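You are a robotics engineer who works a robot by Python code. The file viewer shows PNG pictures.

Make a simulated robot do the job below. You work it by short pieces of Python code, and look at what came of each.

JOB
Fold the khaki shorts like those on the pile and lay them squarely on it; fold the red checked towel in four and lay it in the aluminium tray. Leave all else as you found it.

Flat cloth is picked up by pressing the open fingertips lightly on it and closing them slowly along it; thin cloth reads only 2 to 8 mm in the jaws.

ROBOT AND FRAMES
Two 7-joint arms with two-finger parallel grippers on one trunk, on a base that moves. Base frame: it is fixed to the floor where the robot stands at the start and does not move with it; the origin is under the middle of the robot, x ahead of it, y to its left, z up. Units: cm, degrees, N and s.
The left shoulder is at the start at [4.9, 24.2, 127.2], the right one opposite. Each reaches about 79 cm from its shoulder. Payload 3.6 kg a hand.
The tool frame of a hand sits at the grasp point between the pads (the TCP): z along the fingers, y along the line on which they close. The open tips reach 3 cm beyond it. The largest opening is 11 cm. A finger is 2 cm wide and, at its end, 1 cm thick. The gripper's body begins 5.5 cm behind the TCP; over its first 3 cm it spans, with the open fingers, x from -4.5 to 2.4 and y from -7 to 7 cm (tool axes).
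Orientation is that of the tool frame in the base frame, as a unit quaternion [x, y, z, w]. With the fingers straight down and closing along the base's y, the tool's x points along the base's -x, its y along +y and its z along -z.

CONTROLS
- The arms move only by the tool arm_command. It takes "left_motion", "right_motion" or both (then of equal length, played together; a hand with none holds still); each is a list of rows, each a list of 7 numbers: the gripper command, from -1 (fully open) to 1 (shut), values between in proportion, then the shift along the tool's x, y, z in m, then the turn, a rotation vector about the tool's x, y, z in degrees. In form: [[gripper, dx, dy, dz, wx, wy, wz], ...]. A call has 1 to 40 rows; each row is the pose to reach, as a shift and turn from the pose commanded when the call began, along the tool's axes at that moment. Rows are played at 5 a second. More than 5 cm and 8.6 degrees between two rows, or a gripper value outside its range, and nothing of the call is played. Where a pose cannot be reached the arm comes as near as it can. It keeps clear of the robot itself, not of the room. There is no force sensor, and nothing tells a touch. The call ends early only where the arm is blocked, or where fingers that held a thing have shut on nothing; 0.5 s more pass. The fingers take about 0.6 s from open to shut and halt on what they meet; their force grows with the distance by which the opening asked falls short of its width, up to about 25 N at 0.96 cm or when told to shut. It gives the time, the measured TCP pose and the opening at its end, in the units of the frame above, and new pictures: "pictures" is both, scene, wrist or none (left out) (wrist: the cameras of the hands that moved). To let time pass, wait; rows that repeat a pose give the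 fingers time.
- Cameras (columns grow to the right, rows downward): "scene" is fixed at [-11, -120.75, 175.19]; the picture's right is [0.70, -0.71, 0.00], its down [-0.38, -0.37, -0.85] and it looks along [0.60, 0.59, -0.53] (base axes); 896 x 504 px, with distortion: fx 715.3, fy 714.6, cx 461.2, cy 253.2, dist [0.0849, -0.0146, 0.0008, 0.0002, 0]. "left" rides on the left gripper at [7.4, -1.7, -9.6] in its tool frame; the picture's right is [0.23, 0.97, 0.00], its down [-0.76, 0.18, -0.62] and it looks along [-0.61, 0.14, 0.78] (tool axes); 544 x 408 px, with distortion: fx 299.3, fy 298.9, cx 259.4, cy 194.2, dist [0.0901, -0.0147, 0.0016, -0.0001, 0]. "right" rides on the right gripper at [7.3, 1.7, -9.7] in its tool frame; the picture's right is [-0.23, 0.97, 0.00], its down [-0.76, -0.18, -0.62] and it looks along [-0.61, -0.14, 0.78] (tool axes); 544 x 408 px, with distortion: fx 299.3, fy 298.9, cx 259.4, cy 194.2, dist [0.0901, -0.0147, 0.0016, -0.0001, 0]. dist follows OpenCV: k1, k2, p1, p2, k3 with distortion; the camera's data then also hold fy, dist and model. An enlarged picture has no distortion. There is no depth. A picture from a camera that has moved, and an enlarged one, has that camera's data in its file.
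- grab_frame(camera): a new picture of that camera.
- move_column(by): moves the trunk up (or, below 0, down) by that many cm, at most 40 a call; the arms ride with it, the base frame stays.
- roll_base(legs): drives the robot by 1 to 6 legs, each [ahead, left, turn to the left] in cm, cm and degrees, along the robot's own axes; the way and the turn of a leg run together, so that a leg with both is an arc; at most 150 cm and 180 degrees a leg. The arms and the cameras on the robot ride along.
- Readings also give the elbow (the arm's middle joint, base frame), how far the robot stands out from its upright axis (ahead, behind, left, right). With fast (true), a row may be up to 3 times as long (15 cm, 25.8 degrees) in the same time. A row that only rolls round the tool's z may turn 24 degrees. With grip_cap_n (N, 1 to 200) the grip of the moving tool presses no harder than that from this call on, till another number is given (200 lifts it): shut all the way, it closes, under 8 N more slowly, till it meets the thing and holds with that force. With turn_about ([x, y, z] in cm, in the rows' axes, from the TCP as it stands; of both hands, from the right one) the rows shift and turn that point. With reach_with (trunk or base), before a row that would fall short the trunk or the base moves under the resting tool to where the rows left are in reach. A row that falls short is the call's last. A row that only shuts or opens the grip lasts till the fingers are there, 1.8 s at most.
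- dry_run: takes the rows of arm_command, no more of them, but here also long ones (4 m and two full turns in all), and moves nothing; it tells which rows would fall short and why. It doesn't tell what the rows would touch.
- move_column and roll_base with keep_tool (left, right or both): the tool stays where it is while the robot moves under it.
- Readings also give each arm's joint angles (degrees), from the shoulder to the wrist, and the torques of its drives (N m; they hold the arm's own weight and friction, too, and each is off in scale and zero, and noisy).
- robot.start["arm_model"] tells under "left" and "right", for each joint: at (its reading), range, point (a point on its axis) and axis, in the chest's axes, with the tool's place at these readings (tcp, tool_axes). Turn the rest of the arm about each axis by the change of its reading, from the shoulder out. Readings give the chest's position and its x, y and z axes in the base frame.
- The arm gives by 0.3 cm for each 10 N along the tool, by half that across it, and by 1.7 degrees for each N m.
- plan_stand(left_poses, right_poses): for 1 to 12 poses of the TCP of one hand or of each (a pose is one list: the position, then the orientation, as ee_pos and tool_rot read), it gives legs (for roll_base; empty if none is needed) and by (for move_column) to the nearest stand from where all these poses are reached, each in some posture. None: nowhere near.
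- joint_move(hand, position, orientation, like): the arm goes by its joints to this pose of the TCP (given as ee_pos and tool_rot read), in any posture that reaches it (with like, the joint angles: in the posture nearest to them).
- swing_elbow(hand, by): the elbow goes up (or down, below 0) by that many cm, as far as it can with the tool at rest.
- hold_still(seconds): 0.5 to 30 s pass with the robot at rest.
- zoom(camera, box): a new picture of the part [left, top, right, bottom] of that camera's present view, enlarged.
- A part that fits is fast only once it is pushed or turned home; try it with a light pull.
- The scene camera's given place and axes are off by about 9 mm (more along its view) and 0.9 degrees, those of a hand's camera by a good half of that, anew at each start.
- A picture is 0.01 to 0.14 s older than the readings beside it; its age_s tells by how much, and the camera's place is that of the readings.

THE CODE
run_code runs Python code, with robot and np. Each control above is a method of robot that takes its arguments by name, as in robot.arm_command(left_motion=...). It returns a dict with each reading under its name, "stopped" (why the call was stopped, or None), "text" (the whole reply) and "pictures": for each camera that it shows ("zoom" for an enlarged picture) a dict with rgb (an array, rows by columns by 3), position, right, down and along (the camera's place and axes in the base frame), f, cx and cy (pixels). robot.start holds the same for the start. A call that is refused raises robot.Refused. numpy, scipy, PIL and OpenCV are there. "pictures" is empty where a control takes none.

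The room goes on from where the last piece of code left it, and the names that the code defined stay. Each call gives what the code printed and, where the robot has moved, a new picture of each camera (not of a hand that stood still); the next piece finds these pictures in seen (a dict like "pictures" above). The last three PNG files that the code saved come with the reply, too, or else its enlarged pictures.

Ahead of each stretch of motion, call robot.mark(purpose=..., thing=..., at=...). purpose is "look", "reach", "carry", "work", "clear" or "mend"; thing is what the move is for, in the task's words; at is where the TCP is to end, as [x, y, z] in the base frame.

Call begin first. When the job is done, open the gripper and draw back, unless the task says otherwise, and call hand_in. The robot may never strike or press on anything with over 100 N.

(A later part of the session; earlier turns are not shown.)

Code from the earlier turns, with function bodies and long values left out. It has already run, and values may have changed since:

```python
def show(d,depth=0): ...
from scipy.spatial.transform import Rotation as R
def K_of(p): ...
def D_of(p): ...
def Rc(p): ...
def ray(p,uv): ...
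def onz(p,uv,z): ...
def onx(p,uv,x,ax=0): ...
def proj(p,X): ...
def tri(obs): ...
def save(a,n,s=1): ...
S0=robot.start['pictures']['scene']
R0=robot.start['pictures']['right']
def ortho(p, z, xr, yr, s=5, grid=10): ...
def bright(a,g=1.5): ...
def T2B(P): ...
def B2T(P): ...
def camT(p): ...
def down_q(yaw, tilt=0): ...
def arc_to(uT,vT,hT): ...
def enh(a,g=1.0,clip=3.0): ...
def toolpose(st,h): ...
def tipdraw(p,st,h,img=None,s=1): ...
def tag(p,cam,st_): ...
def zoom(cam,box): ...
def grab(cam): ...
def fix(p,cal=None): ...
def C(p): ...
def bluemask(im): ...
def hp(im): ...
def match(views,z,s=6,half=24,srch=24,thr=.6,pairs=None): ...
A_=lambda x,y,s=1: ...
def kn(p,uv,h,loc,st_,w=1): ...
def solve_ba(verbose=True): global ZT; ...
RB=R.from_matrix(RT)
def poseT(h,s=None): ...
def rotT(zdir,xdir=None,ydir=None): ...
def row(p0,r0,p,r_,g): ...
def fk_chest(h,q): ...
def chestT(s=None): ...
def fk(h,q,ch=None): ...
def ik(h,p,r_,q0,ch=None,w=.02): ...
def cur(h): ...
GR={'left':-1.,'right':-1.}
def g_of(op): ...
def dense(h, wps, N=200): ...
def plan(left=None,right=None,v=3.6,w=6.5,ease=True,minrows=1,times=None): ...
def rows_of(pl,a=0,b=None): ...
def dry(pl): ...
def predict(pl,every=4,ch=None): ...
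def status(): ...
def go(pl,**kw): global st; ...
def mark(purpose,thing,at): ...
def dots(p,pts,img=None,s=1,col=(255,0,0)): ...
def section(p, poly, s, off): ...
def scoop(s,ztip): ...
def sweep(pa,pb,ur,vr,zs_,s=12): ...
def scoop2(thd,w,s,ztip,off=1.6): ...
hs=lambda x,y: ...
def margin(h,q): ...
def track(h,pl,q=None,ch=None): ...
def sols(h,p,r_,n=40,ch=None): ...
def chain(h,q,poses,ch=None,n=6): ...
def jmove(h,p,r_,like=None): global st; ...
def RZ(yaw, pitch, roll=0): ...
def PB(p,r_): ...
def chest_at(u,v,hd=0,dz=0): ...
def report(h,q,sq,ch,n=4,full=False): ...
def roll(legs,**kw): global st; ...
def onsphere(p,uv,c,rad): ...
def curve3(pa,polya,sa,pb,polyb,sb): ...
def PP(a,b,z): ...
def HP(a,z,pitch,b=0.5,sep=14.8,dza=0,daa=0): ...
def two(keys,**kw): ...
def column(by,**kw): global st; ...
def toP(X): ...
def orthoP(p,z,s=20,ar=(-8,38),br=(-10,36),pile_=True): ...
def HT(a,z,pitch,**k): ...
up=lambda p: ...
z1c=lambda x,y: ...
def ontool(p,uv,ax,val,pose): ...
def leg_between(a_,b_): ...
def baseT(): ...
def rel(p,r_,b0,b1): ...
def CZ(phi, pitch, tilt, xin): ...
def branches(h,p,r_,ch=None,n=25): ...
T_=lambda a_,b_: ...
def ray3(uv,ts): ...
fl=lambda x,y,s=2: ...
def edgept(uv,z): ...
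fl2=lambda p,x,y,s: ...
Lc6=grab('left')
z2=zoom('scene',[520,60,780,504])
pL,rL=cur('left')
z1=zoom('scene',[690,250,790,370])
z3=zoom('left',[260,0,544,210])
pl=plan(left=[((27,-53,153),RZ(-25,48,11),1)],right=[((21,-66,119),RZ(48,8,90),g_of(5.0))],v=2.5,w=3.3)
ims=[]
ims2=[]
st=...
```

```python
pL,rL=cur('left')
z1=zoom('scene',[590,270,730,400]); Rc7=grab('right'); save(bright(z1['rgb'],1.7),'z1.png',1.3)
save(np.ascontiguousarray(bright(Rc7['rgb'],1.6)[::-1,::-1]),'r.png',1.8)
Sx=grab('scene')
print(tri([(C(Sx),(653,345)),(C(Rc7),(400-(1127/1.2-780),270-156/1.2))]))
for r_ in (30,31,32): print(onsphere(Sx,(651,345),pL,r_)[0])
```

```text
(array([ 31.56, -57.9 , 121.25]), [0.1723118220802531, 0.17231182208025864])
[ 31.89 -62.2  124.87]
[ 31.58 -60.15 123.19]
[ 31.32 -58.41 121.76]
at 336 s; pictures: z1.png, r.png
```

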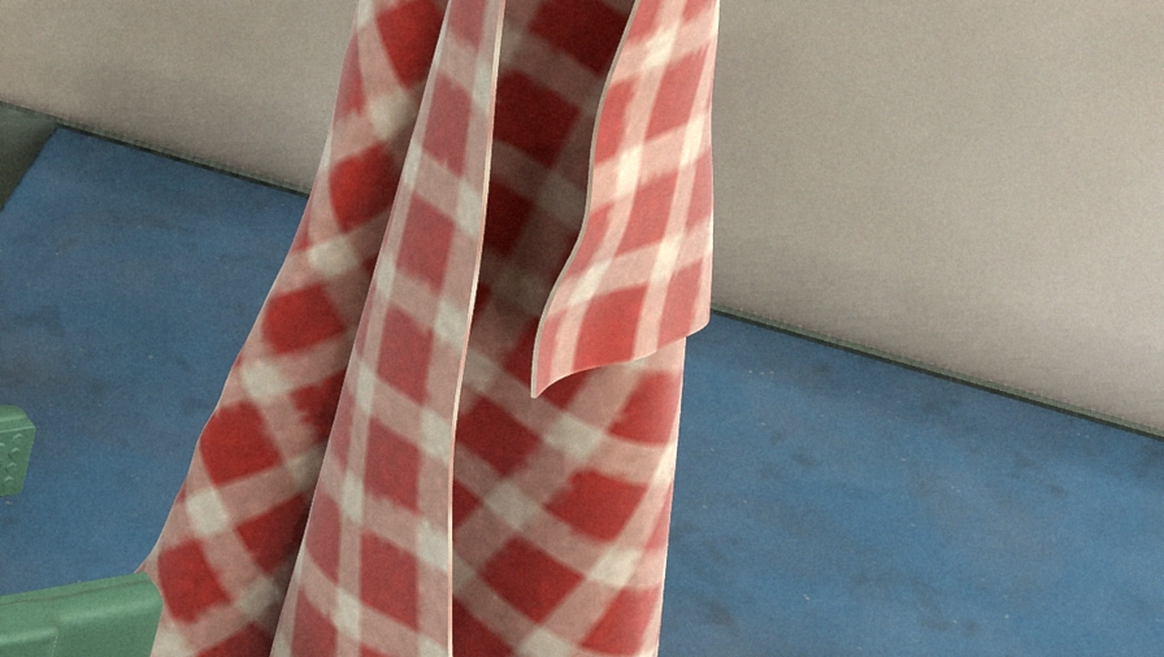

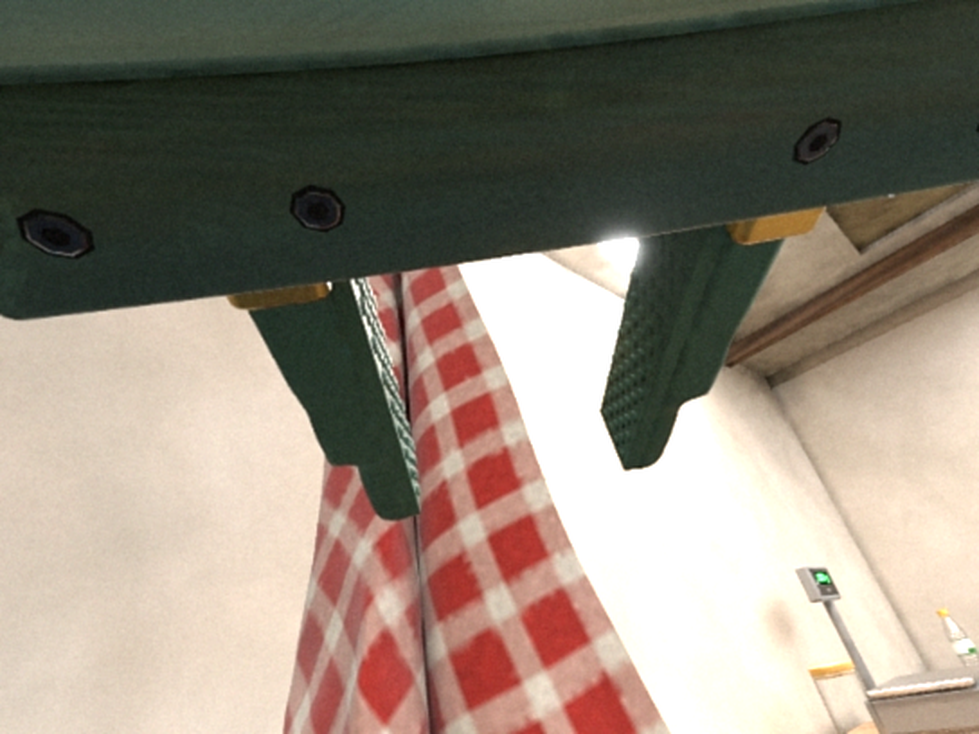

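```python
El2=curve3(Rc7,[(543-x/1.8,407-y/1.8) for x,y in [(460,268),(490,340),(520,420),(545,490),(580,570)]],1,z1,[(503,0),(492,130),(480,250),(462,350),(453,450),(450,655)],1.3)
print(onz(C(z1),[A_(535,397,1.3),A_(610,367,1.3),A_(660,345,1.3),A_(708,323,1.3)],121.3))
mark('reach','second corner of the red checked towel',(30.5,-67,122.3))
pl=plan(right=[((25.5,-68.5,121),RZ(66,5,90),g_of(4.5)),((30.5,-67,122.3),RZ(85,2,90),g_of(4.0))],v=2.5,w=5)
predict(pl,8)
if dry(pl): go(pl)
ims=[];ims2=[]
for i in range(4):
    st=robot.hold_still(seconds=0.5)
    r_=grab('right'); ims2.append(bright(r_['rgb'][270::-1,400:140:-1],1.5))
save(np.hstack(ims2),'seq2.png',1.4); status()
z1=zoom('scene',[590,290,730,420]); Rc7=grab('right'); save(bright(z1['rgb'],1.7),'z1.png',1.3)
save(np.ascontiguousarray(bright(Rc7['rgb'],1.6)[::-1,::-1]),'r.png',1.8)
```

```text
[ 28.96 -58.76 131.91] 0.41
[ 29.49 -58.71 127.86] 0.0
[ 29.67 -59.1  123.31] 0.0
[ 29.84 -59.29 119.99] 0.0
[ 30.27 -59.6  116.7 ] 0.03
[[ 31.31 -58.51 121.3 ]
 [ 32.56 -56.73 121.3 ]
 [ 33.39 -55.46 121.3 ]
 [ 34.19 -54.19 121.3 ]]
right 0 [ 70.  32. -83. 119.  10. -43.  83.] elbow [   4. -109.  121.] err 0.0 0.0
right 8 [ 87.  25. -95.  74.  -5.  41.  67.] elbow [   7. -106.  128.] err 0.0 0.0
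right 9 [ 87.  23. -95.  70.  -6.  45.  66.] elbow [   7. -105.  128.] err 0.0 0.0
10 rows: every row is in reach
left p [ 27.08 -53.05 152.97] z [ 0.6  -0.28 -0.74] x [-0.54 -0.83 -0.12] open 0.24 elbow [ -3. -32. 152.] q [141.  33. -98.  72. 140. -95. 126.] dev [ 0.08 -0.05 -0.03]
right p [ 30.47 -67.08 122.19] z [ 0.09  1.   -0.04] x [-0.01 -0.03 -1.  ] open 4.08 elbow [   7. -105.  128.] q [ 88.  24. -97.  71.  -3.  44.  64.] dev [-0.03 -0.08 -0.11]
base [-26.27 -70.82] hd 0.1 chest [-24.13 -70.8  131.41] bow 3.3 [-42.8, 33.5] [62.0, 31.0, 46.0, 41.0] t 340.9
at 341 s; pictures: scene, right, seq2.png, z1.png, r.png
```

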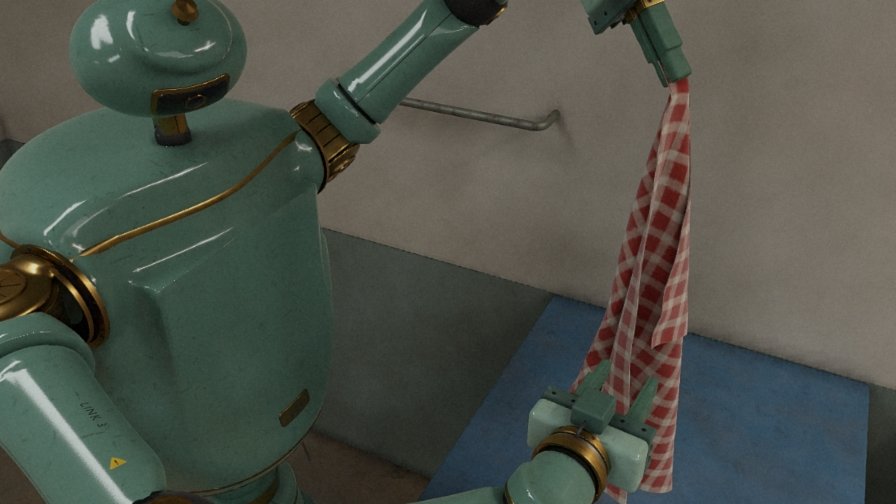

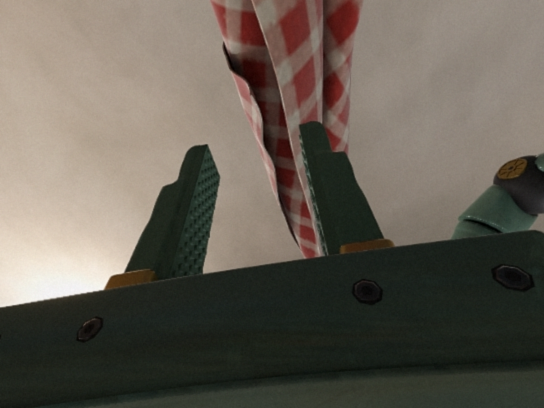

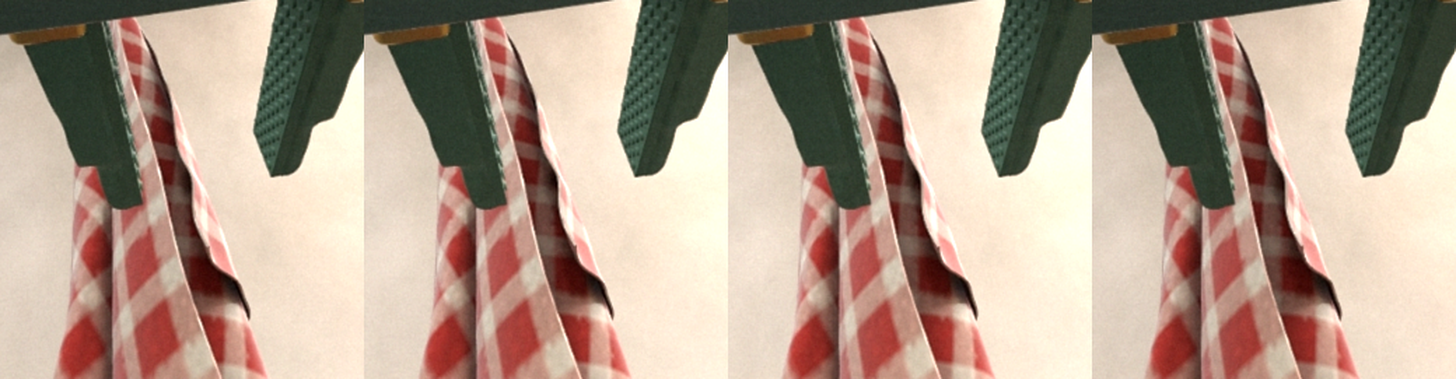

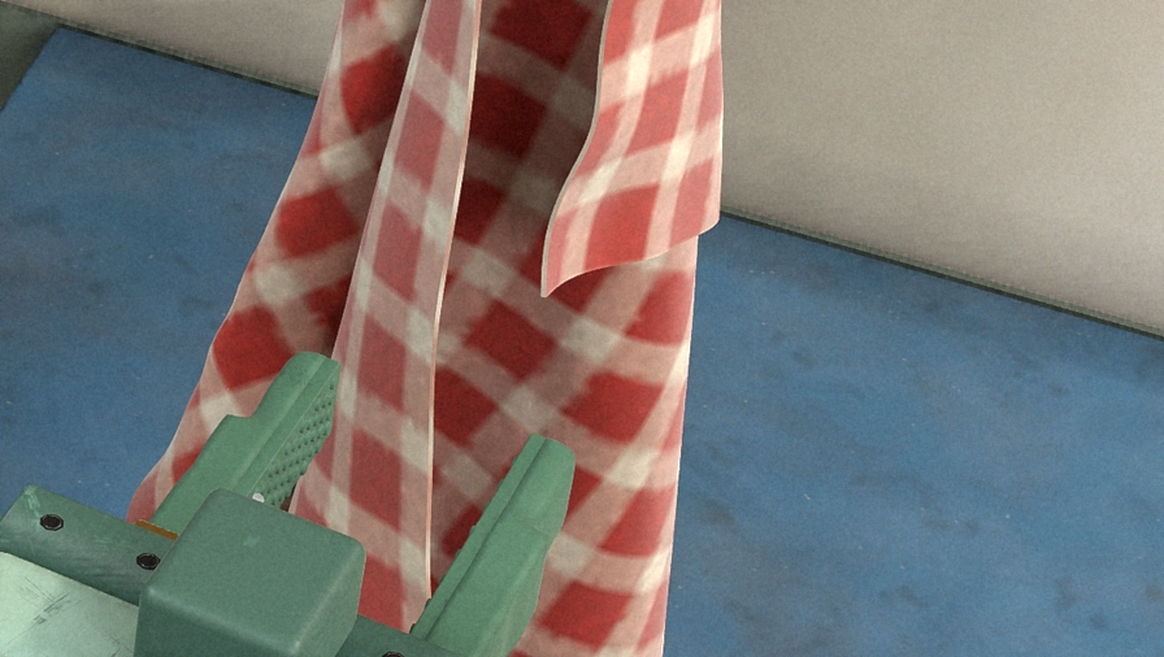

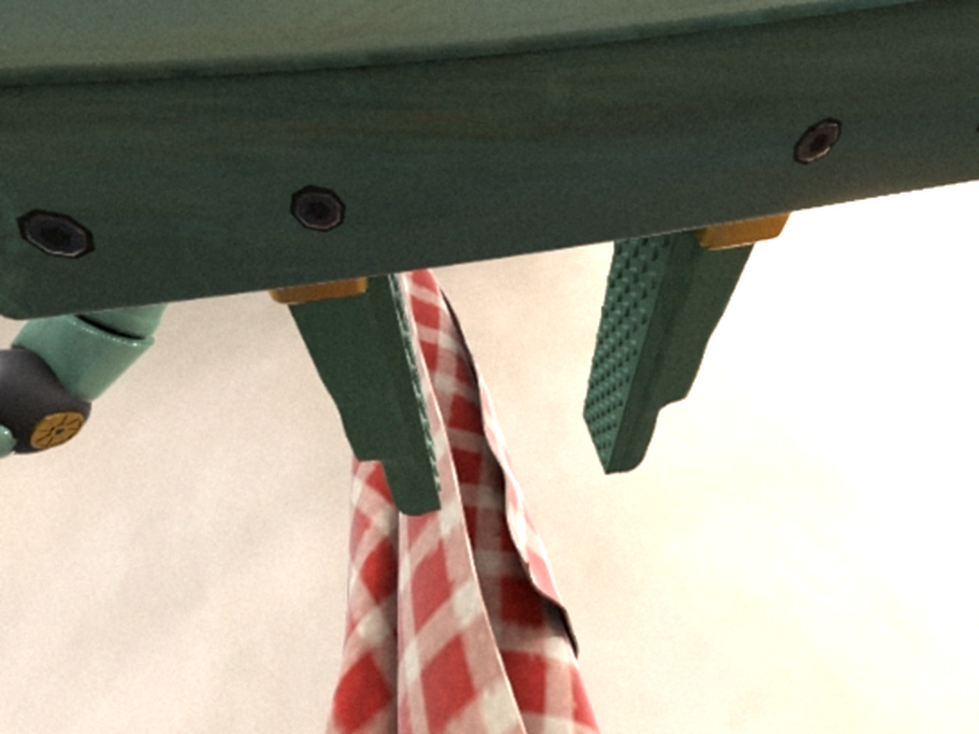

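```python
z3=zoom('right',[200,30,330,200]); z1=zoom('scene',[590,290,730,420])
save(np.ascontiguousarray(enh(bright(z3['rgb'],1.5))[::-1,::-1]),'z3.png',1.8); save(bright(z1['rgb'],1.7),'z1.png',1.3)
```

```text
at 341 s; pictures: z3.png, z1.png
```

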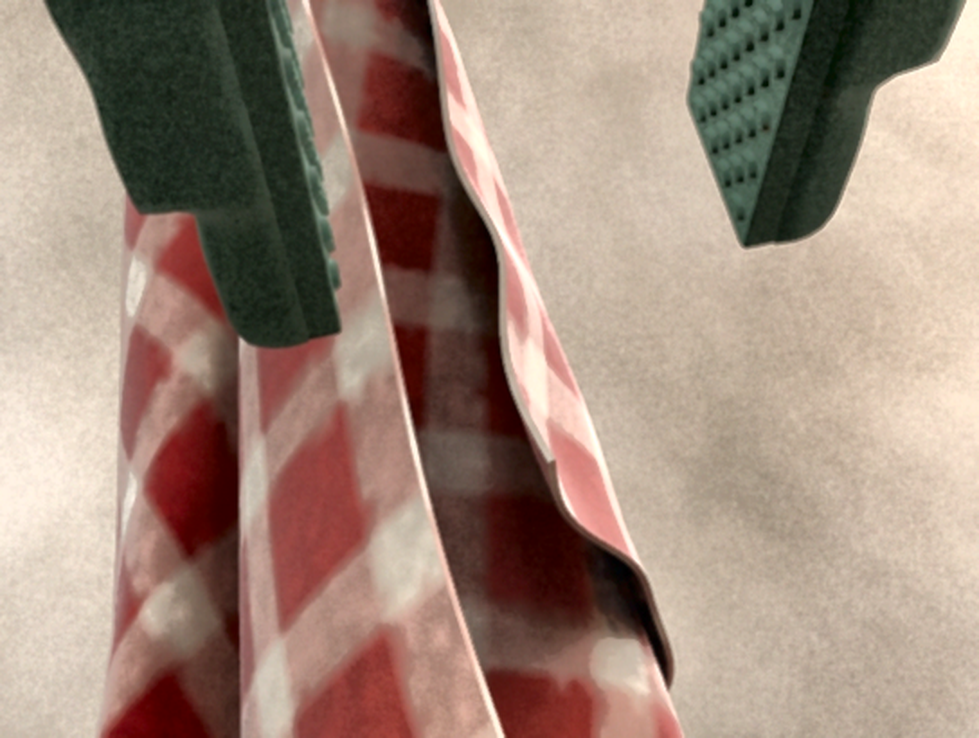

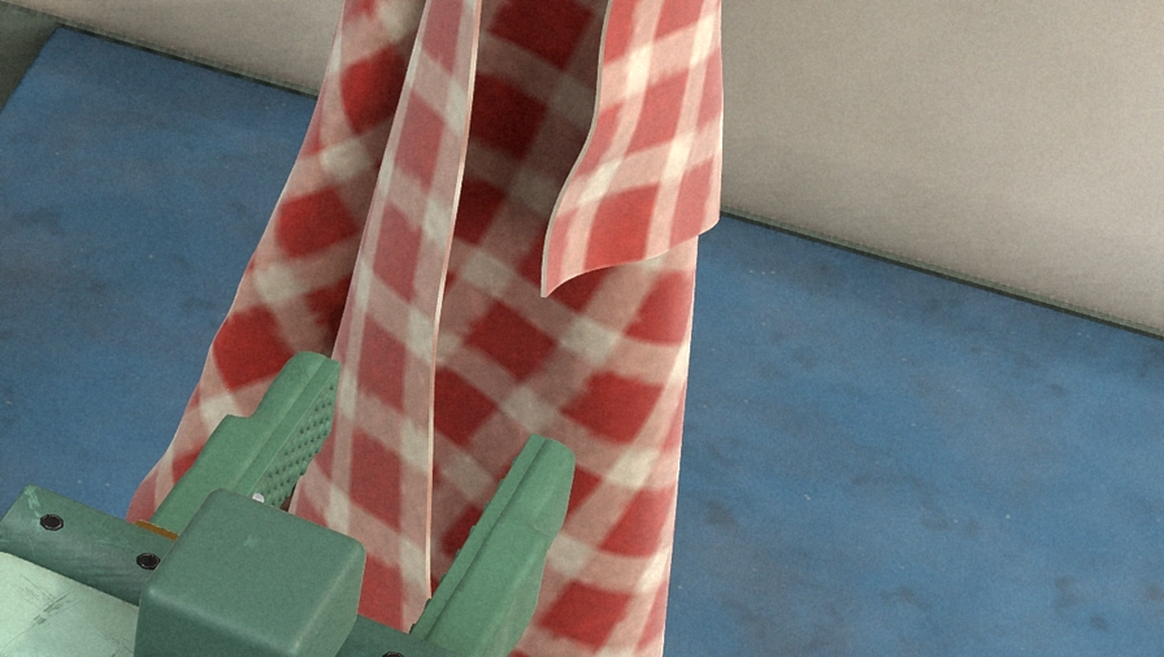

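```python
pR,rR=poseT('right')
X,e=tri([(C(z3),fl2(z3,551,462,1.8)),(C(z1),A_(544,296,1.3))]); print('B',X,e,rR.inv().apply(X-pR))
f3=lambda L_:[fl2(z3,x,y,1.8) for x,y in L_]
print('short'); Es=curve3(z3,f3([(520,400),(503,330),(497,245),(455,160)]),1,z1,[(544,296),(544,250),(555,205),(580,160),(596,110),(600,60),(607,0)],1.3)
print('lower'); Eb=curve3(z3,f3([(563,510),(600,540),(635,570),(670,670)]),1,z1,[(544,296),(570,277),(600,268),(650,258),(690,238),(718,222)],1.3)
print('long'); El=curve3(z3,f3([(352,150),(385,300),(410,420),(445,560),(495,720)]),1,z1,[(478,0),(468,130),(452,240),(438,330),(432,450),(430,600)],1.3)
for nm,E_ in(('s',Es),('b',Eb),('l',El)): print(nm,rR.inv().apply(E_-pR).round(1))
```

```text
B [ 31.55 -58.33 121.2 ] [0.09978200922681014, 0.09978200922682057] [ 0.67 -0.28  8.84]
short
[ 31.39 -58.52 122.05] 0.0
[ 31.35 -58.7  123.05] 0.0
[ 31.46 -59.2  124.15] 0.0
[ 31.57 -57.06 126.93] 0.0
lower
[ 31.98 -56.79 120.93] 0.0
[ 32.66 -55.73 120.67] 0.0
[ 33.37 -54.54 120.41] 0.0
[ 34.19 -51.59 119.35] 0.07
long
[ 29.55 -60.05 125.58] 0.0
[ 29.6  -60.2  123.11] 0.0
[ 29.62 -60.31 121.41] 0.0
[ 29.72 -60.24 119.69] 0.0
[ 29.9  -60.36 117.91] 0.01
s [[-0.2 -0.1  8.6]
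 [-1.2 -0.1  8.4]
 [-2.2 -0.3  7.9]
 [-5.1 -0.2  9.9]]
b [[ 0.9 -0.6 10.4]
 [ 1.1 -1.1 11.5]
 [ 1.3 -1.7 12.8]
 [ 2.3 -2.3 15.9]]
l [[-3.6  1.6  6.8]
 [-1.2  1.5  6.7]
 [ 0.6  1.5  6.7]
 [ 2.3  1.4  6.8]
 [ 4.1  1.2  6.8]]
at 341 s; pictures: none, as the robot has not moved
```

```python
def tipP(t,yaw,op=4.08,z=122.5):
    r_=RZ(yaw,2,90); return (np.array([t[0],t[1],z])-r_.apply([0,op/2+.5,3]),r_,GR['right'])
W_=[tipP((31.2,-62.2),89),tipP((30.9,-60.2),92),tipP((30.05,-59.1),92),tipP((30.0,-57.8),90),tipP((30.7,-55.5),82)]
print([w[0].round(1) for w in W_])
mark('reach','second corner of the red checked towel',W_[-1][0])
pl=plan(right=W_,v=1.0,w=3,times=[3,2.2,2,1.6,2.5])
if dry(pl): go(pl)
status()
z3=zoom('right',[150,30,370,220]); z1=zoom('scene',[590,290,730,420])
save(np.ascontiguousarray(enh(bright(z3['rgb'],1.5))[::-1,::-1]),'z3.png',1.8); save(bright(z1['rgb'],1.7),'z1.png',1.3)
```

```text
[array([ 33.7, -65.2, 122.6]), array([ 33.5, -63.1, 122.6]), array([ 32.7, -62. , 122.6]), array([ 32.5, -60.8, 122.6]), array([ 32.8, -58.8, 122.6])]
15 rows: every row is in reach
left p [ 27.08 -53.05 152.97] z [ 0.6  -0.28 -0.74] x [-0.54 -0.83 -0.12] open 0.24 elbow [ -3. -32. 152.] q [141.  33. -98.  72. 140. -95. 126.] dev [ 0.08 -0.05 -0.03]
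right p [ 32.81 -58.88 122.48] z [ 0.14  0.99 -0.03] x [-0.01 -0.03 -1.  ] open 4.08 elbow [  9. -97. 128.] q [ 87.   9. -95.  56.  -3.  40.  67.] dev [ 0.01 -0.06 -0.12]
base [-26.27 -70.82] hd 0.1 chest [-24.13 -70.8  131.41] bow 3.3 [-42.8, 33.5] [64.0, 31.0, 46.0, 33.0] t 344.2
at 345 s; pictures: scene, right, z3.png, z1.png
```

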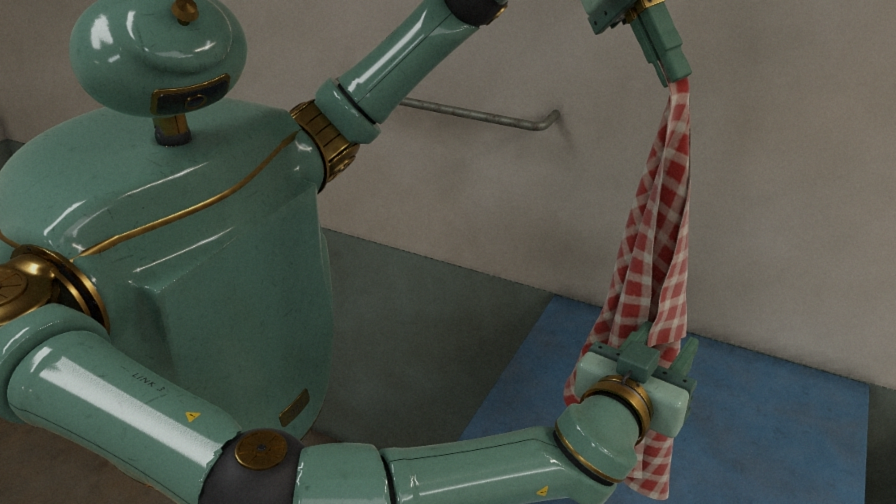

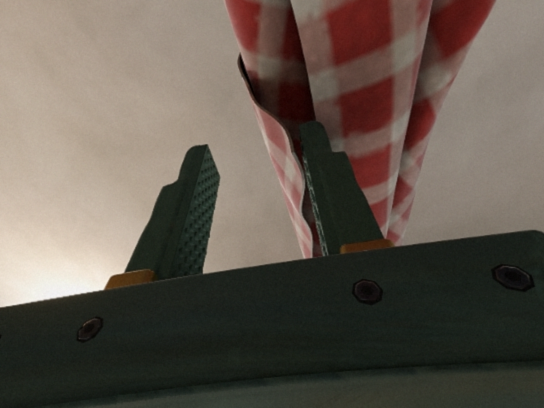

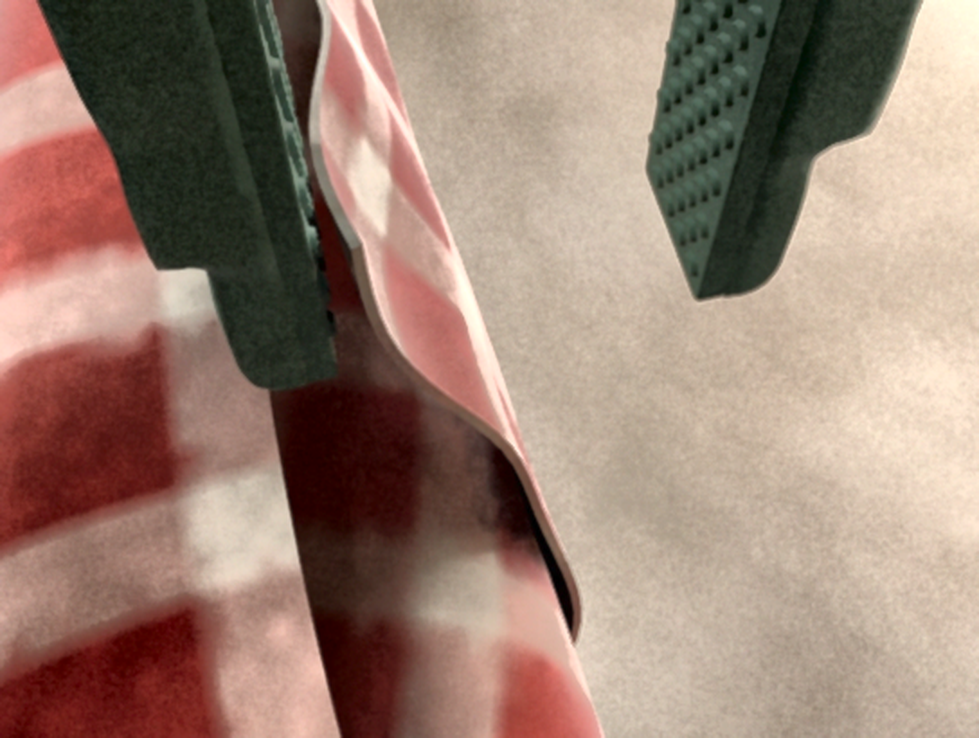

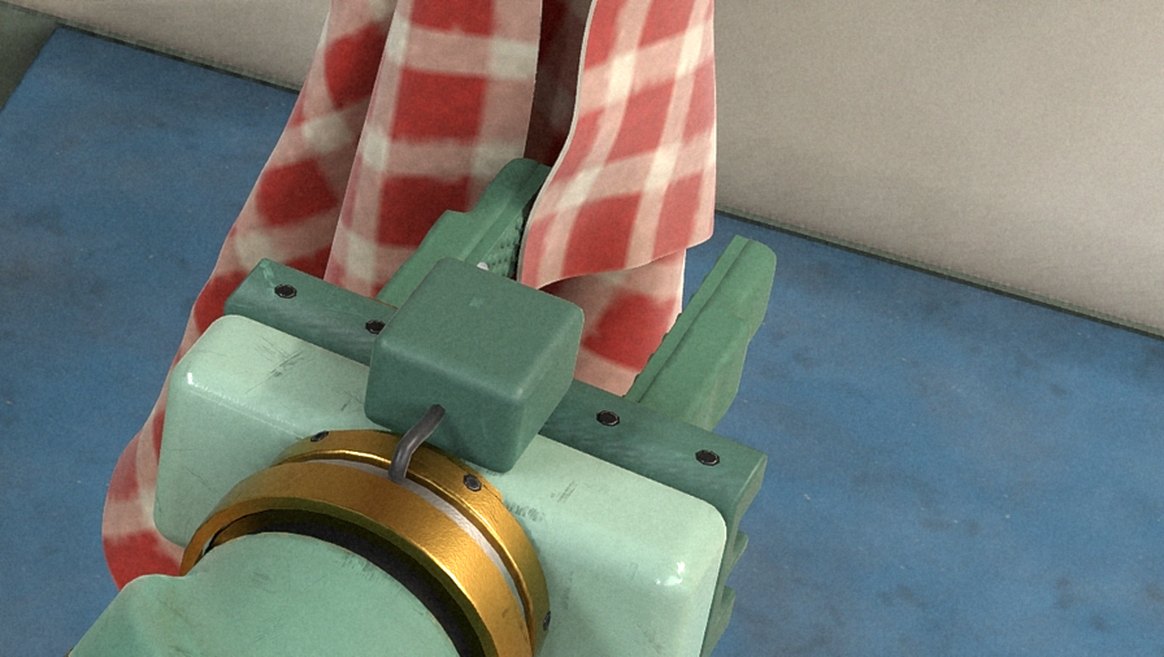

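```python
pR,rR=cur('right')
X,e=tri([(C(z3),fl2(z3,355,246,1.8)),(C(z1),A_(525,285,1.3))]); print('B',X,e,rR.inv().apply(X-pR))
p1=pR+rR.apply([0,1.5,0])
mark('reach','second corner of the red checked towel',p1)
pl={'right':(np.array([pR+rR.apply([0,.8,0]),pR+rR.apply([0,1.4,0]),p1]),R.concatenate([rR,rR,rR]),np.array([g_of(2.4),g_of(0.8),1.0]))}
go(pl); status()
z3=zoom('right',[150,30,370,220]); z1=zoom('scene',[590,290,730,420])
save(np.ascontiguousarray(enh(bright(z3['rgb'],1.5))[::-1,::-1]),'z3.png',1.8); save(bright(z1['rgb'],1.7),'z1.png',1.3)
```

```text
B [ 31.11 -58.38 121.42] [0.09469602958032644, 0.09469602958032493] [1.18 1.73 0.24]
left p [ 27.09 -53.03 152.96] z [ 0.6  -0.28 -0.74] x [-0.54 -0.83 -0.12] open 0.24 elbow [ -3. -32. 152.] q [141.  33. -98.  72. 140. -95. 126.] dev [ 0.09 -0.03 -0.04]
right p [ 31.3  -58.63 122.5 ] z [ 0.14  0.99 -0.04] x [-0.01 -0.04 -1.  ] open 0.19 elbow [  9. -98. 127.] q [ 87.  11. -95.  62.  -2.  36.  68.] dev [-0.02 -0.02 -0.1 ]
base [-26.27 -70.82] hd 0.1 chest [-24.13 -70.78 131.41] bow 3.3 [-42.8, 33.5] [62.0, 31.0, 46.0, 34.0] t 346.5
at 347 s; pictures: scene, right, z3.png, z1.png
```

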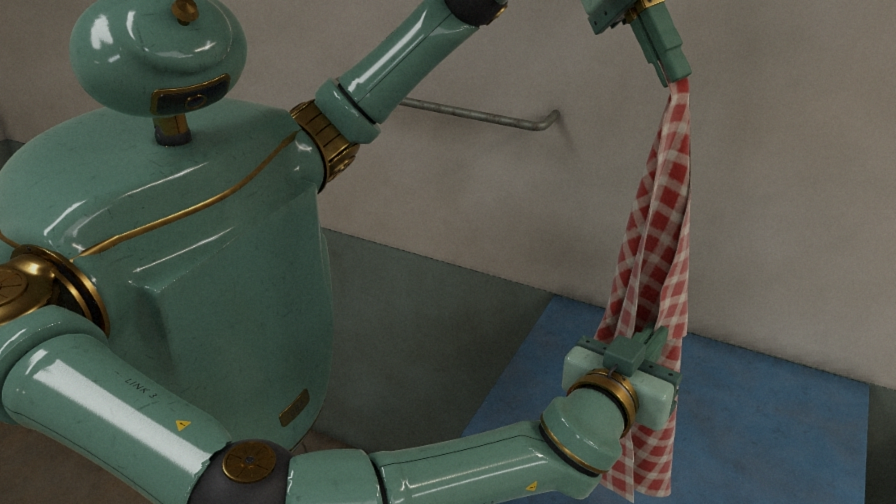

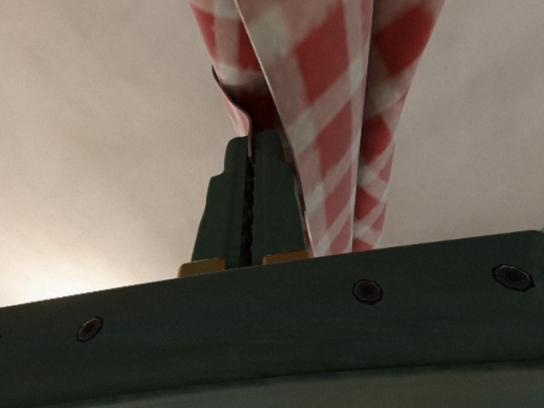

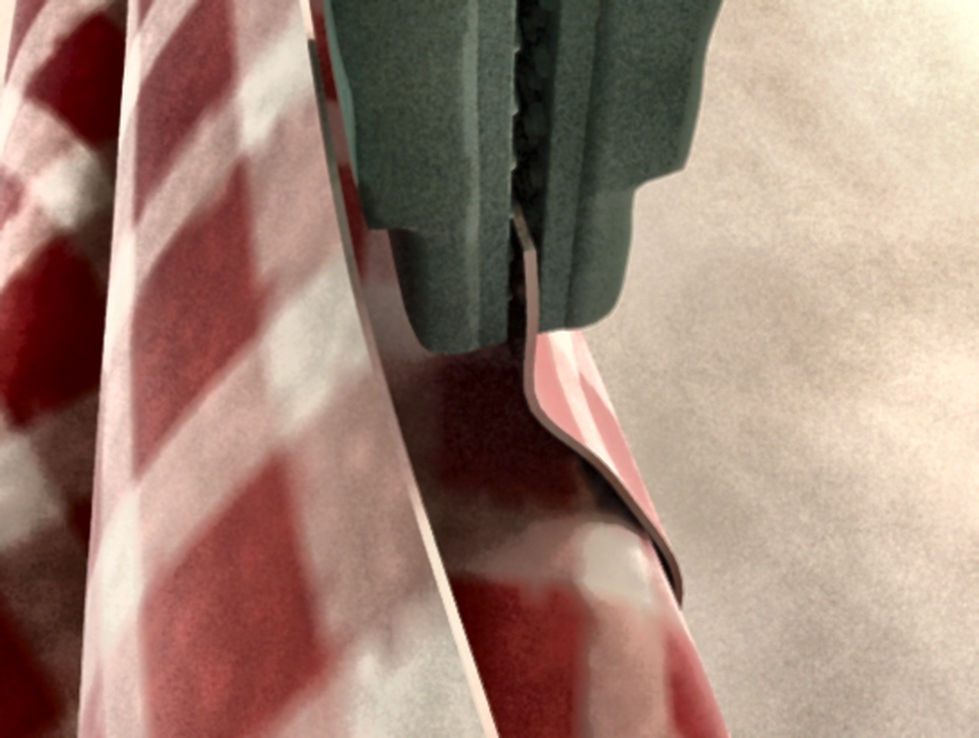

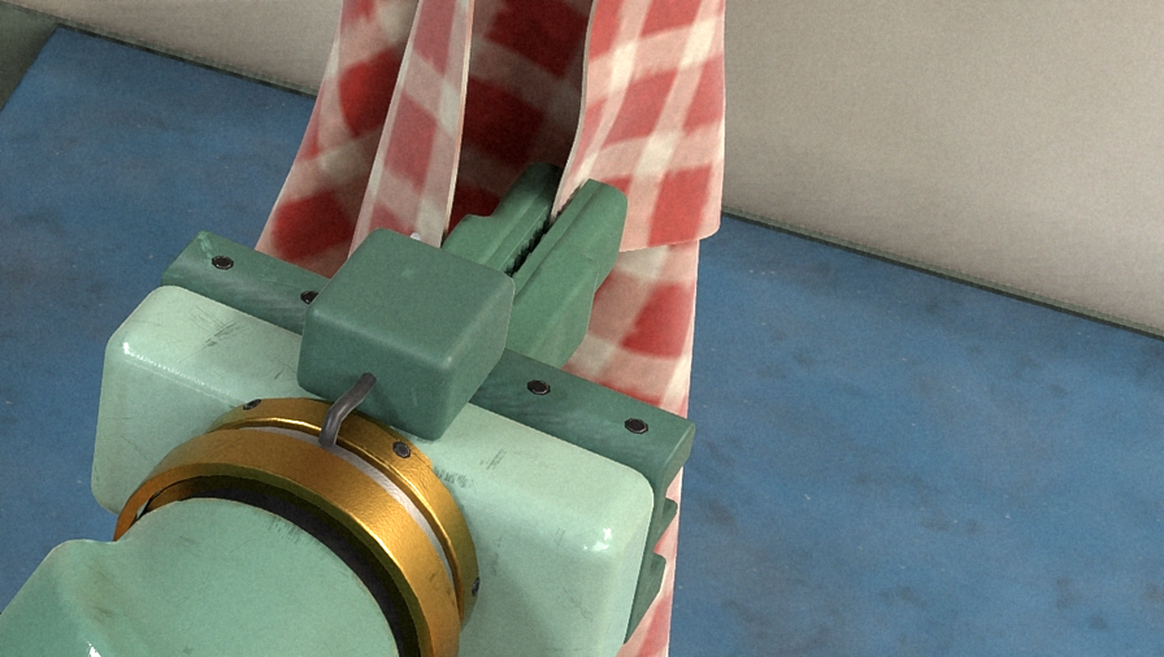

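```python
def chest_model(u,v,hd,z):
    bow=np.interp(z,[100,114.5,131.44,140],[18,10.8,3.3,0]); off=np.interp(z,[100,114.5,131.44,140],[11.5,6.9,2.1,0])
    Rm=R.from_euler('z',hd,degrees=True)*R.from_euler('y',bow,degrees=True)
    return np.array([u+off*np.cos(np.radians(hd)),v+off*np.sin(np.radians(hd)),z]),Rm.as_matrix()
c0,M0=chestT(); print(c0,M0.round(3)); print(chest_model(-26.27,-70.82,0.1,131.41))
print('start base in T',B2T([0,0,0]))
def fold1(v0=-52,uL=-2.8,uR=26.2,tl=0,tr=10):
    # (a, z, pitch)
    P=[(-8,139,58),(2,129,52),(14,118,45),(25,108,40),(14,96,48),(1.6,83.5,52)]
    return [((uL,v0+a,z),CZ(90,p,tl,-1)) for a,z,p in P],[((uR,v0+a,z),CZ(90,p,-tr,1)) for a,z,p in P]
Lq,Rq=fold1()
qLs=np.array([120,28,-63,78,134,-137,-14.]); qRs=np.array([110,25,-70,80,120,-110,-10.])
for b in [(-27,-86,60),(-27,-90,65),(-30,-84,55),(-26,-92,70),(-27,-82,60)]:
    for zc in (131,122,116):
        ch=chest_model(*b,zc); out=[]
        for h,sq,q in(('left',Lq,qLs),('right',Rq,qRs)):
            q,e,ea=ik(h,np.array(sq[0][0]),sq[0][1],q,ch,w=.005); Q,E=chain(h,q,sq,ch,n=3)
            out.append('%s E %.1f mg %.0f q4 %.0f..%.0f'%(h[0],max(E,e+.3*ea),min(margin(h,x) for x in Q),Q[:,3].min(),Q[:,3].max()))
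        print(b,zc,out)
toB=lambda sq:[[float(x) for x in T2B(p)]+[float(x) for x in (RB*r_).as_quat()] for p,r_ in sq]
print(robot.plan_stand(left_poses=toB(Lq),right_poses=toB(Rq))['text'])
```

```text
[-24.13 -70.78 131.41] [[ 1.    0.    0.06]
 [-0.    1.    0.  ]
 [-0.06 -0.    1.  ]]
(array([-24.16, -70.82, 131.41]), array([[ 1.  , -0.  ,  0.06],
       [ 0.  ,  1.  ,  0.  ],
       [-0.06,  0.  ,  1.  ]]))
start base in T [-70.81 -77.69   0.  ]
(-27, -86, 60) 131 ['l E 0.0 mg 4 q4 62..93', 'r E 3.7 mg 0 q4 2..86']
(-27, -86, 60) 122 ['l E 2.9 mg 0 q4 74..92', 'r E 0.2 mg 4 q4 19..80']
(-27, -86, 60) 116 ['l E 5.6 mg 0 q4 67..98', 'r E 1.6 mg 0 q4 37..91']
(-27, -90, 65) 131 ['l E 0.0 mg 3 q4 48..84', 'r E 5.1 mg 9 q4 11..84']
(-27, -90, 65) 122 ['l E 1.0 mg 0 q4 64..82', 'r E 1.4 mg 6 q4 12..77']
(-27, -90, 65) 116 ['l E 3.6 mg 0 q4 55..90', 'r E 0.9 mg 0 q4 22..89']
(-30, -84, 55) 131 ['l E 0.0 mg 1 q4 58..91', 'r E 5.8 mg 9 q4 11..77']
(-30, -84, 55) 122 ['l E 3.7 mg 0 q4 71..91', 'r E 2.2 mg 4 q4 12..71']
(-30, -84, 55) 116 ['l E 6.3 mg 0 q4 63..97', 'r E 1.4 mg 0 q4 14..84']
(-26, -92, 70) 131 ['l E 0.1 mg 0 q4 29..80', 'r E 4.2 mg 0 q4 2..87']
(-26, -92, 70) 122 ['l E 0.0 mg 0 q4 52..76', 'r E 0.6 mg 6 q4 14..80']
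(-26, -92, 70) 116 ['l E 2.3 mg 0 q4 47..85', 'r E 1.0 mg 0 q4 32..91']
(-27, -82, 60) 131 ['l E 0.0 mg 0 q4 64..95', 'r E 0.3 mg 14 q4 17..93']
(-27, -82, 60) 122 ['l E 4.1 mg 0 q4 75..95', 'r E 0.3 mg 0 q4 49..88']
(-27, -82, 60) 116 ['l E 6.8 mg 0 q4 68..101', 'r E 3.0 mg 0 q4 58..98']
legs: [[7.5, -7.5, 0.0], [0.0, 0.0, 60.0]]
by: -10.0
at 349 s; pictures: scene
```

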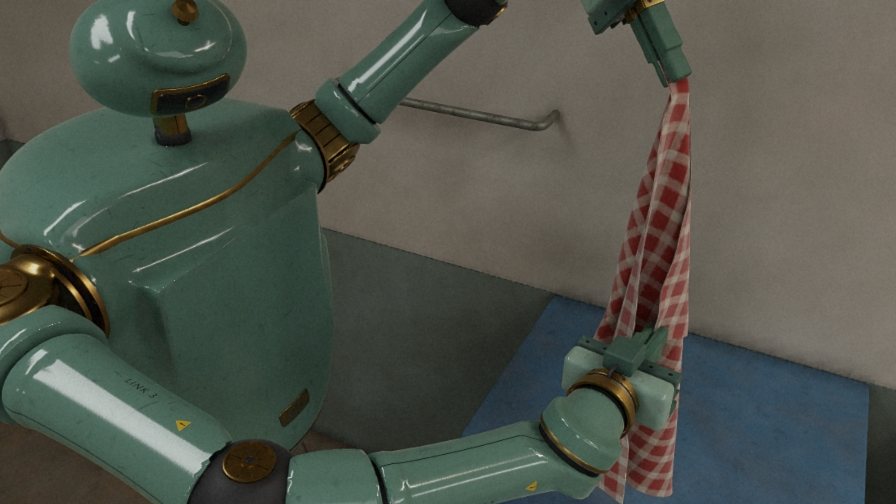

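```python
ims=[]
for nm in ['R0','L0','R1','L1','R2','L2']:
    p=globals()[nm]
    try: print(nm,p['rgb'].shape, np.round(C(p)['position'],0), np.round(C(p)['along'],2))
    except Exception as e: print(nm,e)
    if isinstance(p,dict): ims.append(bright(p['rgb'],1.6))
print(len(ims))
save(np.vstack([np.hstack(ims[:2]),np.hstack(ims[2:4])]),'a.png',1.3)
save(bright(S0['rgb'],1.8),'b.png',1.5)
print({k:(type(v).__name__) for k,v in robot.start.items()})
print(robot.start['text'][:3000])
```

```text
R0 (408, 544, 3) [-21. -66. 138.] [ 0.31  0.53 -0.79]
L0 (408, 544, 3) [-54. -48. 141.] [ 0.04  0.63 -0.78]
R1 (408, 544, 3) [ -9. -84. 138.] [ 0.57  0.22 -0.79]
L1 (408, 544, 3) [-23. -48. 141.] [ 0.42  0.47 -0.78]
R2 (408, 544, 3) [  -7. -100.  138.] [ 0.6  -0.14 -0.79]
L2 (408, 544, 3) [  1. -62. 141.] [ 0.61  0.15 -0.78]
6
{'stopped': 'NoneType', 'text': 'str', 'clock': 'float', 'left_ee_pos': 'list', 'left_tool_rot': 'list', 'left_opening': 'float', 'left_joint angles': 'list', 'left_joint torques': 'list', 'left_elbow': 'list', 'right_ee_pos': 'list', 'right_tool_rot': 'list', 'right_opening': 'float', 'right_joint angles': 'list', 'right_joint torques': 'list', 'right_elbow': 'list', 'trunk travel left (down, up)': 'list', 'robot x, y, heading': 'list', 'stands out': 'list', 'chest position': 'list', 'chest axes': 'list', 'pictures': 'dict', 'arm_model': 'dict'}
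clock: 0.0
left_ee_pos: [40.63, -5.75, 130.23]
left_tool_rot: [0.0, 1.0, -0.001, -0.003]
left_opening: 10.99
left_joint angles: [132.0, -0.6, -98.1, 73.6, -89.4, 114.2, -145.1]
left_joint torques: [17.06, 4.44, 3.17, -5.72, -0.11, -0.02, -0.05]
left_elbow: [29.89, 20.92, 145.79]
right_ee_pos: [32.43, -46.52, 128.44]
right_tool_rot: [0.0, 1.0, 0.003, -0.003]
right_opening: 10.99
right_joint angles: [16.0, 133.5, -9.1, 105.7, 164.4, -101.7, 36.8]
right_joint torques: [3.52, 10.31, 5.9, -5.19, -0.02, -0.01, 0.1]
right_elbow: [3.59, -47.08, 148.49]
trunk travel left (down, up): [-38.7, 37.6]
robot x, y, heading: [-0.32, 0.31, 0.2]
stands out: [47.0, 27.0, 30.0, 54.0]
chest position: [2.95, -0.02, 127.38]
chest axes: [[0.9967, 0.0, -0.0811], [0.0, 1.0, 0.0002], [0.0811, -0.0002, 0.9967]]
at 349 s; pictures: a.png, b.png
```

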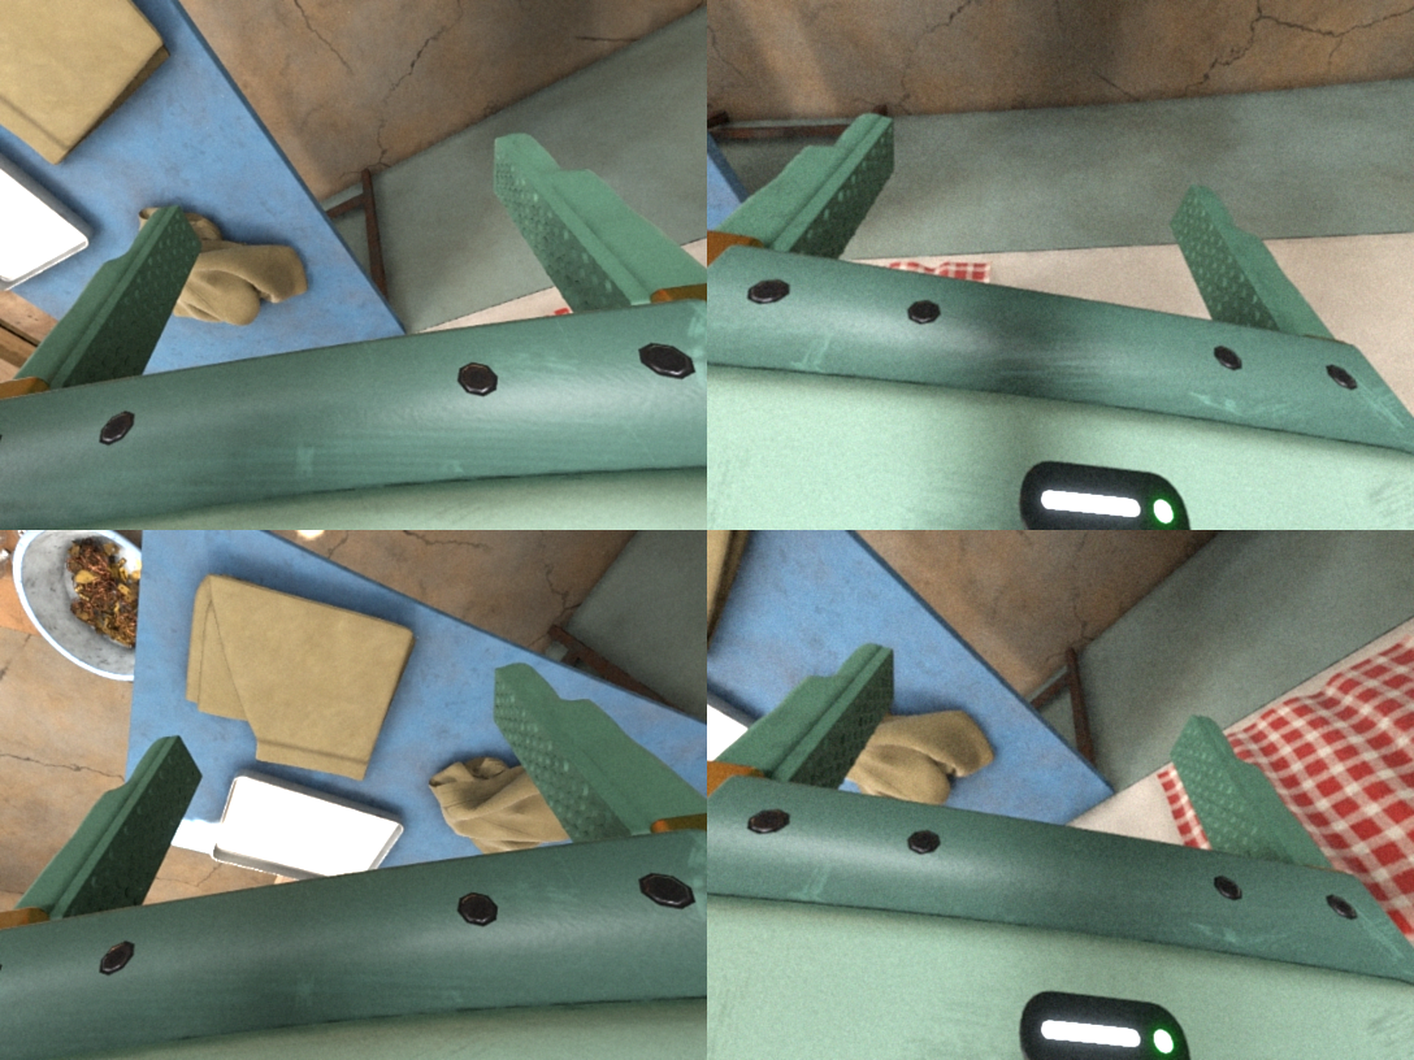

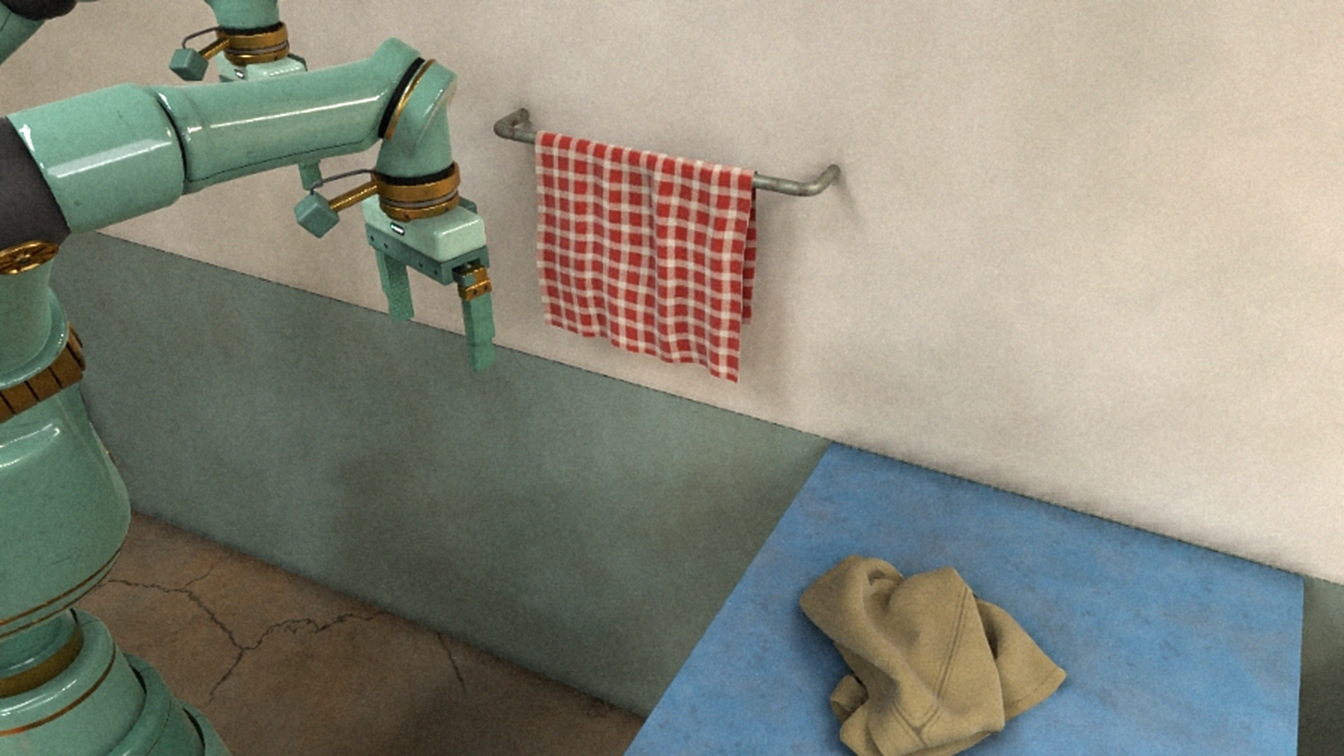

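```python
print('leg foot',onz(C(R0),[(366/1.3,171/1.3)],0))
b0=baseT()
def fold1(v0=-48,uL=-2.8,uR=26.2,tl=-5,tr=10):
    P=[(-5,137.5,50),(4,128,48),(15,117,43),(25,108,38),(14,96,46),(1.6,83.5,52)]
    return [((uL,v0+a,z),CZ(90,p,tl,-1)) for a,z,p in P],[((uR,v0+a,z),CZ(90,p,-tr,1)) for a,z,p in P]
def spread(endL,endR):
    Lw=[((27,-53,152.5),RZ(-22,52,50),1),((25,-56,151),RZ(-15,55,105),1),((22,-62,149.5),RZ(0,54,155),1),(endL[0],endL[1],1)]
    Rw=[((31,-66,125),RZ(78,10,85),1),((29,-77,133),RZ(62,28,62),1),((27,-87,142),RZ(40,44,28),1),(endR[0],endR[1],1)]
    return Lw,Rw
endL=((19,-68,148),CZ(14,50,-5,-1)); endR=((26,-96.1,148),CZ(14,50,-10,1))
Lw,Rw=spread(endL,endR)
pl=plan(left=Lw,right=Rw,v=3.4,w=7)
print(np.linalg.norm(pl['left'][0]-pl['right'][0],axis=1).round(1)); predict(pl,4); dry(pl)
for b1,dz in [((-27,-78.5,63),0),((-28,-81,65),0),((-27,-78.5,63),4)]:
    Lq,Rq=fold1()
    tr_=lambda sq:[(rel(p,r_,b1,b0)[0]+[0,0,dz],rel(p,r_,b1,b0)[1],1) for p,r_ in sq]
    pl2=plan(left=Lw+tr_(Lq),right=Rw+tr_(Rq),v=4.5,w=8,ease=False); print(b1,dz); dry(pl2)
```

```text
leg foot [[ 4.4  -2.89  0.  ]]
[31.2 31.2 31.1 31.  30.8 30.7 30.6 30.4 30.  29.5 29.1 28.6 28.2 27.9 27.6 27.3 26.9 26.6 26.5 26.7 27.1 27.8 28.6 29. ]
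left 0 [141.  33. -98.  72. 140. -96. 124.] elbow [ -3. -32. 152.] err 0.0 0.0
left 4 [ 139.   31.  -93.   70.  140. -102.  102.] elbow [ -2. -33. 151.] err 0.0 0.0
left 8 [ 136.   30.  -89.   70.  139. -108.   80.] elbow [ -1. -33. 151.] err 0.0 0.0
left 12 [ 134.   29.  -85.   74.  138. -113.   62.] elbow [ -1. -34. 150.] err 0.0 0.0
left 16 [ 134.   24.  -84.   78.  137. -120.   47.] elbow [  0. -36. 151.] err 0.0 0.0
left 20 [ 136.   16.  -86.   80.  138. -127.   40.] elbow [  0. -41. 153.] err 0.0 0.0
left 23 [ 140.    6.  -91.   78.  143. -133.   41.] elbow [ -1. -46. 154.] err 0.0 0.0
right 0 [ 87.  12. -95.  63.  -2.  35.  68.] elbow [  9. -98. 128.] err 0.0 0.0
right 4 [  94.   21. -100.   74.   -3.   30.   74.] elbow [   8. -103.  131.] err 0.0 0.0
right 8 [ 109.   29. -111.   85.   -6.   25.   81.] elbow [   6. -108.  138.] err 0.0 0.0
right 12 [ 130.   33. -128.   94.  -11.   23.   89.] elbow [   1. -110.  146.] err 0.0 0.0
right 16 [ 152.   29. -143.   96.  -21.   33.   91.] elbow [  -6. -109.  154.] err 0.0 0.0
right 20 [ 163.   31. -147.   90.  -42.   53.   86.] elbow [ -10. -110.  156.] err 0.0 0.0
right 23 [ 166.   34. -147.   82.  -51.   67.   75.] elbow [ -12. -111.  156.] err 0.0 0.0
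24 rows: every row is in reach
(-27, -78.5, 63) 0
46 rows: every row is in reach
(-28, -81, 65) 0
45 rows: left hand would fall short: row 40 (row 40: the arm would meet the robot's body; short by 1.4 cm and 0.0 degrees; the last pose is in reach with the trunk moved by -5.0 cm; with reach_with the robot looks for a place from which the rows are in reach)
right hand would fall short: row 32, 33, 34 (row 32: the arm is stretched; short by 1.1 cm and 0.0 degrees; another posture of the arm reaches the last pose; with reach_with the robot looks for a place from which the rows are in reach)
(-27, -78.5, 63) 4
47 rows: every row is in reach
at 349 s; pictures: scene
```

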